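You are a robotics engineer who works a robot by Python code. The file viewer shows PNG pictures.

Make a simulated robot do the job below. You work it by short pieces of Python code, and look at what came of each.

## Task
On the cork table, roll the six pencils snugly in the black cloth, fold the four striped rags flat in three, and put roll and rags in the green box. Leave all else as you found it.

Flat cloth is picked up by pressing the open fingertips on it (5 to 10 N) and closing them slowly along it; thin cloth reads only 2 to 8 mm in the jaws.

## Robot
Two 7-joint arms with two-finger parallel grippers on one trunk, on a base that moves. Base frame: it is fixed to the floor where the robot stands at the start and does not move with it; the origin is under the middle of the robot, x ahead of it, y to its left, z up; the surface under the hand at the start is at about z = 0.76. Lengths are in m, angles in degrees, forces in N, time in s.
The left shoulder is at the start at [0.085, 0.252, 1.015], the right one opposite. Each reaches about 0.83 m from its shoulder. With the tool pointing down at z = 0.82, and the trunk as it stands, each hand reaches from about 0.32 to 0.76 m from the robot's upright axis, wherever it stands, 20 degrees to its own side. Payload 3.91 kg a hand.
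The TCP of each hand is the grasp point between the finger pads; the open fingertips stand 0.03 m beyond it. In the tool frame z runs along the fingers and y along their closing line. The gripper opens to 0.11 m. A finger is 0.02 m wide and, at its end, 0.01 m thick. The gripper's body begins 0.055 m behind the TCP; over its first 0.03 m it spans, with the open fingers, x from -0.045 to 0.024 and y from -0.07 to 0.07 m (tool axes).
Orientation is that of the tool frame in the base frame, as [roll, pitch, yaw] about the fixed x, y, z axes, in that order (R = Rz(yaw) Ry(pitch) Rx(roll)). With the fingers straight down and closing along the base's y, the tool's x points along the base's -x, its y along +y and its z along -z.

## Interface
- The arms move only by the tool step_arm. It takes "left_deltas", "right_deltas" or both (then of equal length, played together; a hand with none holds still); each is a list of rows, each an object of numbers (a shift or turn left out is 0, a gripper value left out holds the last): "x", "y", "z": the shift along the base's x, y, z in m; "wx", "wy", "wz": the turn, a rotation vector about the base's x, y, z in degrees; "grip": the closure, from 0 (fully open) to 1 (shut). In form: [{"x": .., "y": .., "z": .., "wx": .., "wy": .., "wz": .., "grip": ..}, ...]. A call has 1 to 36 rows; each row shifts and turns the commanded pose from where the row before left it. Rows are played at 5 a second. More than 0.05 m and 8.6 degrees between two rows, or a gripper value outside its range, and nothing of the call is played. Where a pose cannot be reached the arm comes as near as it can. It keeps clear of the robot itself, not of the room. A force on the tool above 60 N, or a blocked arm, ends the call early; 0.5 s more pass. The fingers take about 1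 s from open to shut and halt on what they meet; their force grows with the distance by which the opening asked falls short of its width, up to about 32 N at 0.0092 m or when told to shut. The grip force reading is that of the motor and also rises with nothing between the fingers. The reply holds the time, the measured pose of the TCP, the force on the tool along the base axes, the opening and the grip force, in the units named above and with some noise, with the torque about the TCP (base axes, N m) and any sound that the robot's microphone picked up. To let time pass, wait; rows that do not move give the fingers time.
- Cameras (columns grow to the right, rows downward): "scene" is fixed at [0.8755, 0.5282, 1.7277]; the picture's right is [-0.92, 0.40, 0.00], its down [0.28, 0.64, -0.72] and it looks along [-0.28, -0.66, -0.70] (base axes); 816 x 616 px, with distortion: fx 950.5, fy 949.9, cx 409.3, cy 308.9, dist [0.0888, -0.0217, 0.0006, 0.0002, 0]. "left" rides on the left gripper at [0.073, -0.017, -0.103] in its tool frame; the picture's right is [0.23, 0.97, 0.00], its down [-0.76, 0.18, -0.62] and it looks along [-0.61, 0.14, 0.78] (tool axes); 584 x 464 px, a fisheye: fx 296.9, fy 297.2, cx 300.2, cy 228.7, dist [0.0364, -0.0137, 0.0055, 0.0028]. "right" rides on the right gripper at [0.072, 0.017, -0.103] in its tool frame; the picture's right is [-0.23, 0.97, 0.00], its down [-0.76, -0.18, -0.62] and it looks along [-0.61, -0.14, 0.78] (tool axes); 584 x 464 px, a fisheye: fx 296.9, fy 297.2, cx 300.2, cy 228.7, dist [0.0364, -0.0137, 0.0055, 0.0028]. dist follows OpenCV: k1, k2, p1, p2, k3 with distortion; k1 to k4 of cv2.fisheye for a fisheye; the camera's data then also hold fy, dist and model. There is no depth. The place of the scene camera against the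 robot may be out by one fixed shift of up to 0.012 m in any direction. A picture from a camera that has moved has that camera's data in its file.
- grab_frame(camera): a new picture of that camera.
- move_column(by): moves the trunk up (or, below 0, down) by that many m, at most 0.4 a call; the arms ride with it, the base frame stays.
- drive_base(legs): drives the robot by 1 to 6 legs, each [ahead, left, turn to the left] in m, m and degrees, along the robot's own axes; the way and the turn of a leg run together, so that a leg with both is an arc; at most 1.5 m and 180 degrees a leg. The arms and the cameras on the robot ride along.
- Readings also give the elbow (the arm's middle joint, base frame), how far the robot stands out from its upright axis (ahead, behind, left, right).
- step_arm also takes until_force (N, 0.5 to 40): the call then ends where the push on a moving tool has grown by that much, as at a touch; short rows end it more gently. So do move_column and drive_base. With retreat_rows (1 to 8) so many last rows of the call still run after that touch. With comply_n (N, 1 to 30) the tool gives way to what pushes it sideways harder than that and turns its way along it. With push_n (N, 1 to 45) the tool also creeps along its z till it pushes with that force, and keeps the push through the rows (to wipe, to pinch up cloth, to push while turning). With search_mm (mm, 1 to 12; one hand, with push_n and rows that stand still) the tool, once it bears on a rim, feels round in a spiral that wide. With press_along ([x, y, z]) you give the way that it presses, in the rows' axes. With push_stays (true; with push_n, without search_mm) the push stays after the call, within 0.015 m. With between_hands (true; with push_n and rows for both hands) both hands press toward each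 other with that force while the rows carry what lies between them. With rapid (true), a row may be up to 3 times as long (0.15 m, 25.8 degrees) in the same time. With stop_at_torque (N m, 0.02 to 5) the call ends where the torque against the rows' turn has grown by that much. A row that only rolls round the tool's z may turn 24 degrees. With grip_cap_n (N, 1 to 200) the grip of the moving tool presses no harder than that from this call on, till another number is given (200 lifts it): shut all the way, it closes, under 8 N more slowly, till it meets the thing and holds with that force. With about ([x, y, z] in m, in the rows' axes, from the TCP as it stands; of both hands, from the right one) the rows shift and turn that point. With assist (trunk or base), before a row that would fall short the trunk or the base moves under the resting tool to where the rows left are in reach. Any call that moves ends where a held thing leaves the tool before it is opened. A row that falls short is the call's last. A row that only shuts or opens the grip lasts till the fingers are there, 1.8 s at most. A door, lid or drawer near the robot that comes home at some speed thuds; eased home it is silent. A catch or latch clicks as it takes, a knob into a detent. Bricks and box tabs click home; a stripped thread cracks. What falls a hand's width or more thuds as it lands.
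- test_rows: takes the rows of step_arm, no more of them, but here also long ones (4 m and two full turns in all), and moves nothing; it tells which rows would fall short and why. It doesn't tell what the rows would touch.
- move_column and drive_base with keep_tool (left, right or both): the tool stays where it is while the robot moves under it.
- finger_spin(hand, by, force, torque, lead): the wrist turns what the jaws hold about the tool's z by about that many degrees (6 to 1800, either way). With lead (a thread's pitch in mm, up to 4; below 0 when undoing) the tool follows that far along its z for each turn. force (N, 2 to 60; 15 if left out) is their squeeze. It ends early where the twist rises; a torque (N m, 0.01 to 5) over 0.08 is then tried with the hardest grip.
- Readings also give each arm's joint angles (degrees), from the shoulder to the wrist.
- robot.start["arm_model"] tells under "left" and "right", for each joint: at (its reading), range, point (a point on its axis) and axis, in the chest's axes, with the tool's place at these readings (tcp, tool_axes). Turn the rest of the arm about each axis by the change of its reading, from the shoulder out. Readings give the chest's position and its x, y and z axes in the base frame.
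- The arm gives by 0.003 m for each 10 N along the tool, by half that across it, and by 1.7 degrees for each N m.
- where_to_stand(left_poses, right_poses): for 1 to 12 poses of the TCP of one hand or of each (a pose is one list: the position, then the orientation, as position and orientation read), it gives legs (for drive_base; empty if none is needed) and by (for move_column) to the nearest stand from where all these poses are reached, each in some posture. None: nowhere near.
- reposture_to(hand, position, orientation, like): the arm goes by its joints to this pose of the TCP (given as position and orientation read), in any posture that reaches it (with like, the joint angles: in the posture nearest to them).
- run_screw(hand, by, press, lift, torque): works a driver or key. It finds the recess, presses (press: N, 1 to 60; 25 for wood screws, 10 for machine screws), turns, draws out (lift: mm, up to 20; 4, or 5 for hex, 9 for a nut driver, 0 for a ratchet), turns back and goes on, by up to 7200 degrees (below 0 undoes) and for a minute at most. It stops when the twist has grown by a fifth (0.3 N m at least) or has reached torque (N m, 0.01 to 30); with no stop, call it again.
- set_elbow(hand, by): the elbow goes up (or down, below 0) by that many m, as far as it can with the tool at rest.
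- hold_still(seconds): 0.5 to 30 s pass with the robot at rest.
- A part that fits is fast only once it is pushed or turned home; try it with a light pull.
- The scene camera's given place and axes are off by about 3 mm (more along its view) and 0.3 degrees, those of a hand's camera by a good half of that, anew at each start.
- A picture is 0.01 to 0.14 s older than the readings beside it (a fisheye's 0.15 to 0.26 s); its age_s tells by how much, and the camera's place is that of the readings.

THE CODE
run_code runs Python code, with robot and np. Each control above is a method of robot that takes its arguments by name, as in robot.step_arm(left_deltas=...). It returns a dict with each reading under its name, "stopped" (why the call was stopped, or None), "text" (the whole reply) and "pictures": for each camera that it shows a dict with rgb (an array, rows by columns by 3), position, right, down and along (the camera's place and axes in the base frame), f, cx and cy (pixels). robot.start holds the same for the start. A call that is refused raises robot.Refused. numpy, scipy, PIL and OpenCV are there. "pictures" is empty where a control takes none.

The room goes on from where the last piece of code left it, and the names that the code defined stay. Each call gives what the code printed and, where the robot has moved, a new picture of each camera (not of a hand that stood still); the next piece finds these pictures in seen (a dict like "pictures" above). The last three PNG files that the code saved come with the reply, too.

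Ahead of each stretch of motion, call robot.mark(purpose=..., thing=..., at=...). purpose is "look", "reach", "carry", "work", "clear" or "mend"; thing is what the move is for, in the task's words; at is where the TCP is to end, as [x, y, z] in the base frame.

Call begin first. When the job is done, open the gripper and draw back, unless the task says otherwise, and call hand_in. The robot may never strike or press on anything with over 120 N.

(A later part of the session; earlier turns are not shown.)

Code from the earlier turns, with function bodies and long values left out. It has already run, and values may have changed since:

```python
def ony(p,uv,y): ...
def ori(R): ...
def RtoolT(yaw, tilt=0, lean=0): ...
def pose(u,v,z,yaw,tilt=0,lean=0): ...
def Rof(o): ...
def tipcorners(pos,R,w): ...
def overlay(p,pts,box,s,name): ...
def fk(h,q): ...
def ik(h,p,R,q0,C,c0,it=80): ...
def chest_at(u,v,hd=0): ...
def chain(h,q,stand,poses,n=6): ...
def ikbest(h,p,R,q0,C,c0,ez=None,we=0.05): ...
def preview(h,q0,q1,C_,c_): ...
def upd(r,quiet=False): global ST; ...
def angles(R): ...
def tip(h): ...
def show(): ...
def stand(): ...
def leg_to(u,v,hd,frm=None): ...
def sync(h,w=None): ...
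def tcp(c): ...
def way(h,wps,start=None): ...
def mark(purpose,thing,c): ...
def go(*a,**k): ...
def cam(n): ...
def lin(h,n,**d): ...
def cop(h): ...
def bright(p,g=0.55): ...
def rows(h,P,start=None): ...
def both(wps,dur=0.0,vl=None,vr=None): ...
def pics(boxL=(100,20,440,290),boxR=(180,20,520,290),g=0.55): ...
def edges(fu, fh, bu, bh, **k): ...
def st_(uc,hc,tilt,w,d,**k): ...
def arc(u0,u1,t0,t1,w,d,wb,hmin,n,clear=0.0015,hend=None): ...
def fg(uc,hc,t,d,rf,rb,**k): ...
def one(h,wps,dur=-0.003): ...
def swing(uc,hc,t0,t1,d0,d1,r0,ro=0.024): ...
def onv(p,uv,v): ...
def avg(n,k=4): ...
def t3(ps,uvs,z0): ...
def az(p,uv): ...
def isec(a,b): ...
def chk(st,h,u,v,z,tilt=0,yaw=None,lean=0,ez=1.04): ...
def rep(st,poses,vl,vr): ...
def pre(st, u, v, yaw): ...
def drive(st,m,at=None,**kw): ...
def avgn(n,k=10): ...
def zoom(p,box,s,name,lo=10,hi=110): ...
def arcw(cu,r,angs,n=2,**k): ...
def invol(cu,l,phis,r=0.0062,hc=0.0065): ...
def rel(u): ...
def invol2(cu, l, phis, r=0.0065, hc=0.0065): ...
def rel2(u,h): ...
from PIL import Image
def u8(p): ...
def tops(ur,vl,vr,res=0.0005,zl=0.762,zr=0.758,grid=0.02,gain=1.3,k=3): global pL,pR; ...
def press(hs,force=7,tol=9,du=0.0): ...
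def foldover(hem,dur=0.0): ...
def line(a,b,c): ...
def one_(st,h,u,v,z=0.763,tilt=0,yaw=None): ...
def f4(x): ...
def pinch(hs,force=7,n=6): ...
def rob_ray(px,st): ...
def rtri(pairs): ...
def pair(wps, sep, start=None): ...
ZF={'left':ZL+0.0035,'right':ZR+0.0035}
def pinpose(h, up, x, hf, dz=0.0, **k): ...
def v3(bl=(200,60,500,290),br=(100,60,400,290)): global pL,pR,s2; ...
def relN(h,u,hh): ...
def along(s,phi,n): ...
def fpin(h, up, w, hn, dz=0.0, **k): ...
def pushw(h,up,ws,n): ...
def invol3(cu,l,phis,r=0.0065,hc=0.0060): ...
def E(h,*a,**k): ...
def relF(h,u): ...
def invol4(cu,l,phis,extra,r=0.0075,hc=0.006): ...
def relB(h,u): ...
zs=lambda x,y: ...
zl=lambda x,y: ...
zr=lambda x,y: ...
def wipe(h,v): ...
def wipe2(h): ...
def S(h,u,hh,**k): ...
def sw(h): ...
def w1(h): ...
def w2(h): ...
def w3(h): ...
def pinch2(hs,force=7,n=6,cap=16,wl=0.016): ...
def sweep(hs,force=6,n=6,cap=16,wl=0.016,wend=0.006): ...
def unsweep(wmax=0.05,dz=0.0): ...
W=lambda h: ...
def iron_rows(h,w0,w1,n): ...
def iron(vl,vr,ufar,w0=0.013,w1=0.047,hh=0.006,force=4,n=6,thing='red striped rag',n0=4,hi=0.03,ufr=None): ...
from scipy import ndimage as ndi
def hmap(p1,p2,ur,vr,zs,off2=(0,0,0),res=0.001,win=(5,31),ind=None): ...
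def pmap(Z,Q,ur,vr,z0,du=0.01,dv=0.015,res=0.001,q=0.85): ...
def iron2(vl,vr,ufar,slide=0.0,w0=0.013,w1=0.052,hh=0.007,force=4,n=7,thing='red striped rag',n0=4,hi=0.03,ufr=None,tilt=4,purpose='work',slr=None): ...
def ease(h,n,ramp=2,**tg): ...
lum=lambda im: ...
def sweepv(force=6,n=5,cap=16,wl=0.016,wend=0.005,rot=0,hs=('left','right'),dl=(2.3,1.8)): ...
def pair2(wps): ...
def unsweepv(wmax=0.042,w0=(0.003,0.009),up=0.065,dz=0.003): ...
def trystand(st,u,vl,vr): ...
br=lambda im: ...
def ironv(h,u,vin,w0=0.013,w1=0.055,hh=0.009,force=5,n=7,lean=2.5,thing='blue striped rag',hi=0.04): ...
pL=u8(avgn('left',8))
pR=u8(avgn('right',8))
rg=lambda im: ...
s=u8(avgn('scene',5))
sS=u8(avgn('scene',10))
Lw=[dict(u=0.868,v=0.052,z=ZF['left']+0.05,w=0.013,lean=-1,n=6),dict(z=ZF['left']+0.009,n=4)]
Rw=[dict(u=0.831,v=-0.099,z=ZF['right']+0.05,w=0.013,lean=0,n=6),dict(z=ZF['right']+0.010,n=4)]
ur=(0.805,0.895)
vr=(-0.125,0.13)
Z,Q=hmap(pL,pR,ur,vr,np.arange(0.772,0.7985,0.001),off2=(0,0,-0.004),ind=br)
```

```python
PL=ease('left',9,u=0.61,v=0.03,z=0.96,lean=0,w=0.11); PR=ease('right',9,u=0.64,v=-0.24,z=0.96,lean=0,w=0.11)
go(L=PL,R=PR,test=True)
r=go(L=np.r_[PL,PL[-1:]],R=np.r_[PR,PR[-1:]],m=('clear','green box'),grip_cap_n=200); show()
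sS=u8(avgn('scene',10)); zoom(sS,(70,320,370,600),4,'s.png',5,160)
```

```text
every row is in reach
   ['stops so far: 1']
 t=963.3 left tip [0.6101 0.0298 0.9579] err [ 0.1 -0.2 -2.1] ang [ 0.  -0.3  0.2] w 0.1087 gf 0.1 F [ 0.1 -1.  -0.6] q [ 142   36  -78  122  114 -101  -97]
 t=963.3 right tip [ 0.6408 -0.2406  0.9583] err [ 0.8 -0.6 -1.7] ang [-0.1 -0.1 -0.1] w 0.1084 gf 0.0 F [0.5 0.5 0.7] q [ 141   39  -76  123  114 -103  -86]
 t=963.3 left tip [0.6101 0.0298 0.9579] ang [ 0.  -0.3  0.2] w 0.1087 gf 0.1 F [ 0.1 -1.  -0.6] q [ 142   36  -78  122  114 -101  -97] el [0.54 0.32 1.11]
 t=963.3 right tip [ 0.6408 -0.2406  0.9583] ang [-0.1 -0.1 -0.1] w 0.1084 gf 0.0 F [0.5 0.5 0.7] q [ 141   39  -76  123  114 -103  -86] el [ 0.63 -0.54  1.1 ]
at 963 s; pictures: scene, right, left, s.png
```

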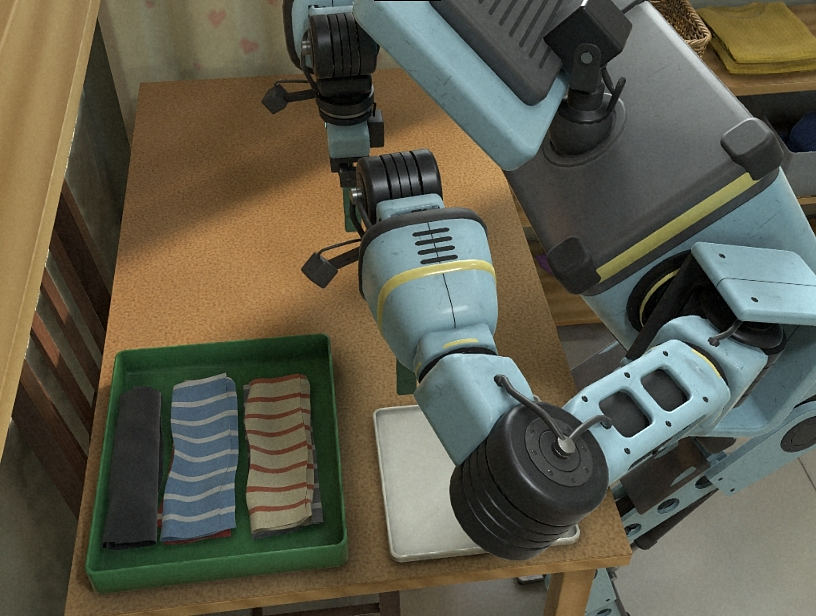

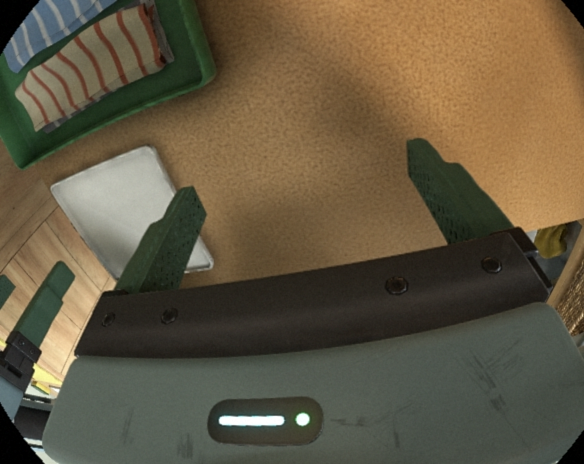

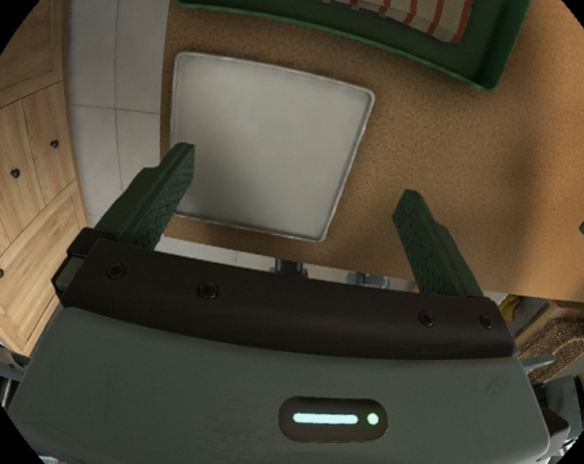

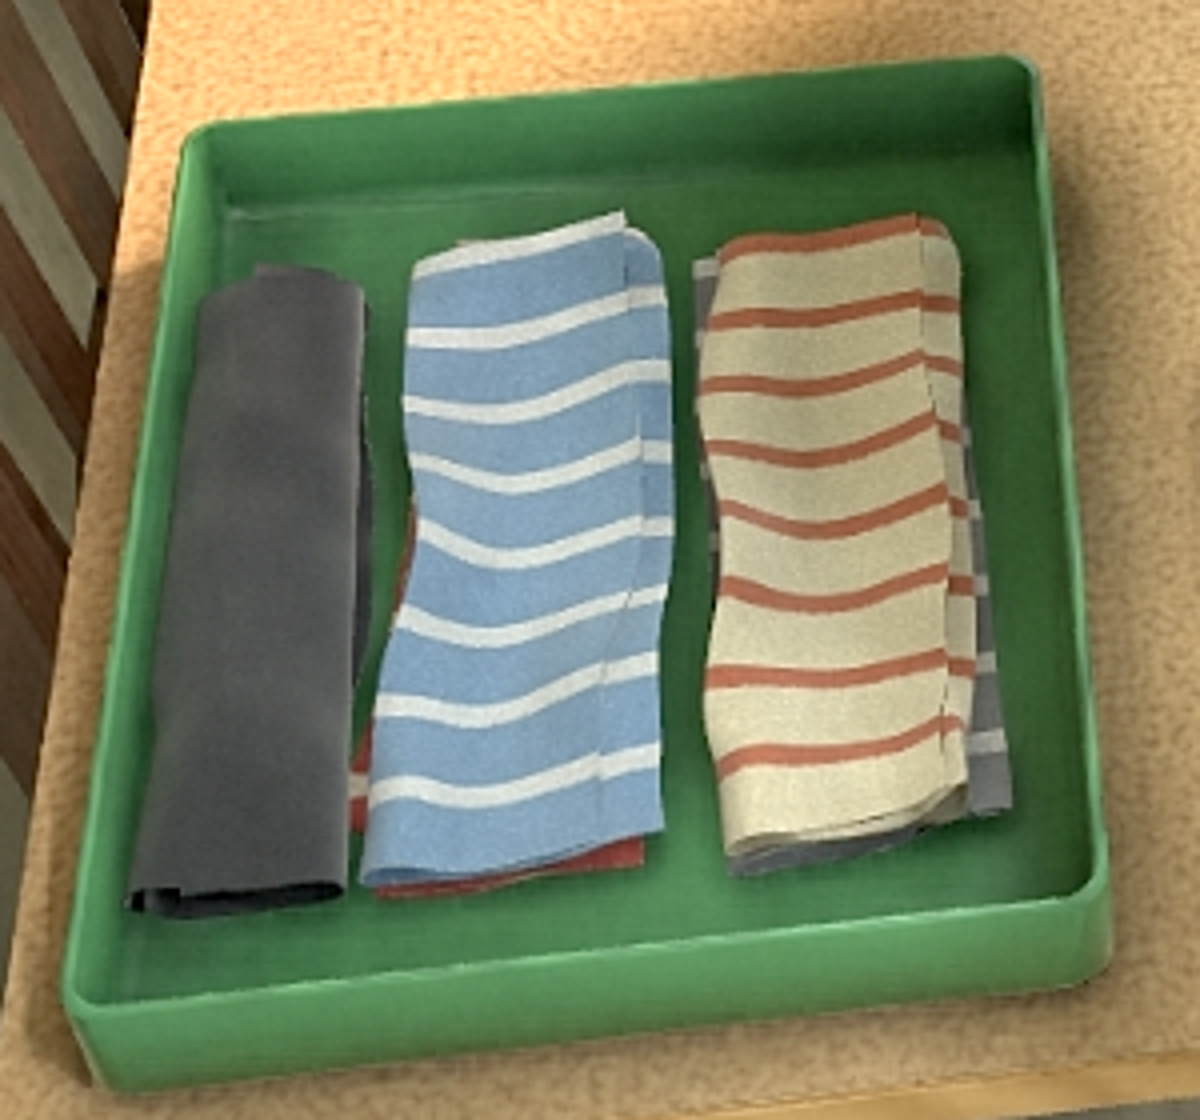

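```python
s0=robot.start['pictures']['scene']['rgb']
Image.fromarray(np.hstack([s0,sS['rgb']])).save('cmp.png')
for nm,im in (('start',s0),('now',sS['rgb'])):
    a=im.astype(int); g=(a[...,1]>a[...,0]+15)&(a[...,1]>a[...,2]+15); g[:320]=0; g[:,380:]=0
    g=ndi.binary_opening(g,iterations=1); ys,xs=np.nonzero(g)
    pts=np.c_[xs,ys]; print(nm,[tuple(pts[np.argmax(pts@np.array(d))]) for d in ((-1,1),(1,1),(1,-1),(-1,-1))])
```

```text
start [(np.int64(87), np.int64(588)), (np.int64(335), np.int64(561)), (np.int64(319), np.int64(336)), (np.int64(111), np.int64(354))]
now [(np.int64(95), np.int64(585)), (np.int64(339), np.int64(562)), (np.int64(325), np.int64(335)), (np.int64(118), np.int64(353))]
at 963 s; pictures: cmp.png
```

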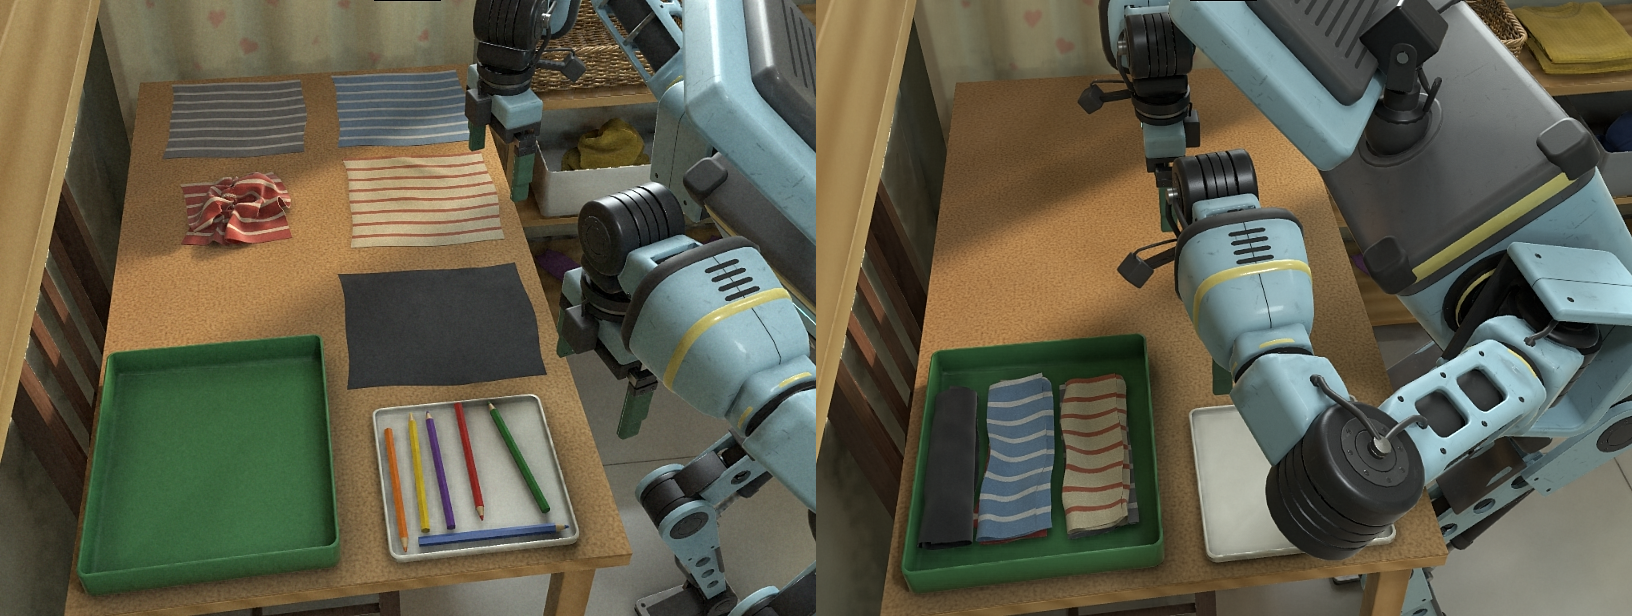

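Request:
hand_in()

```text
Handed in.
```

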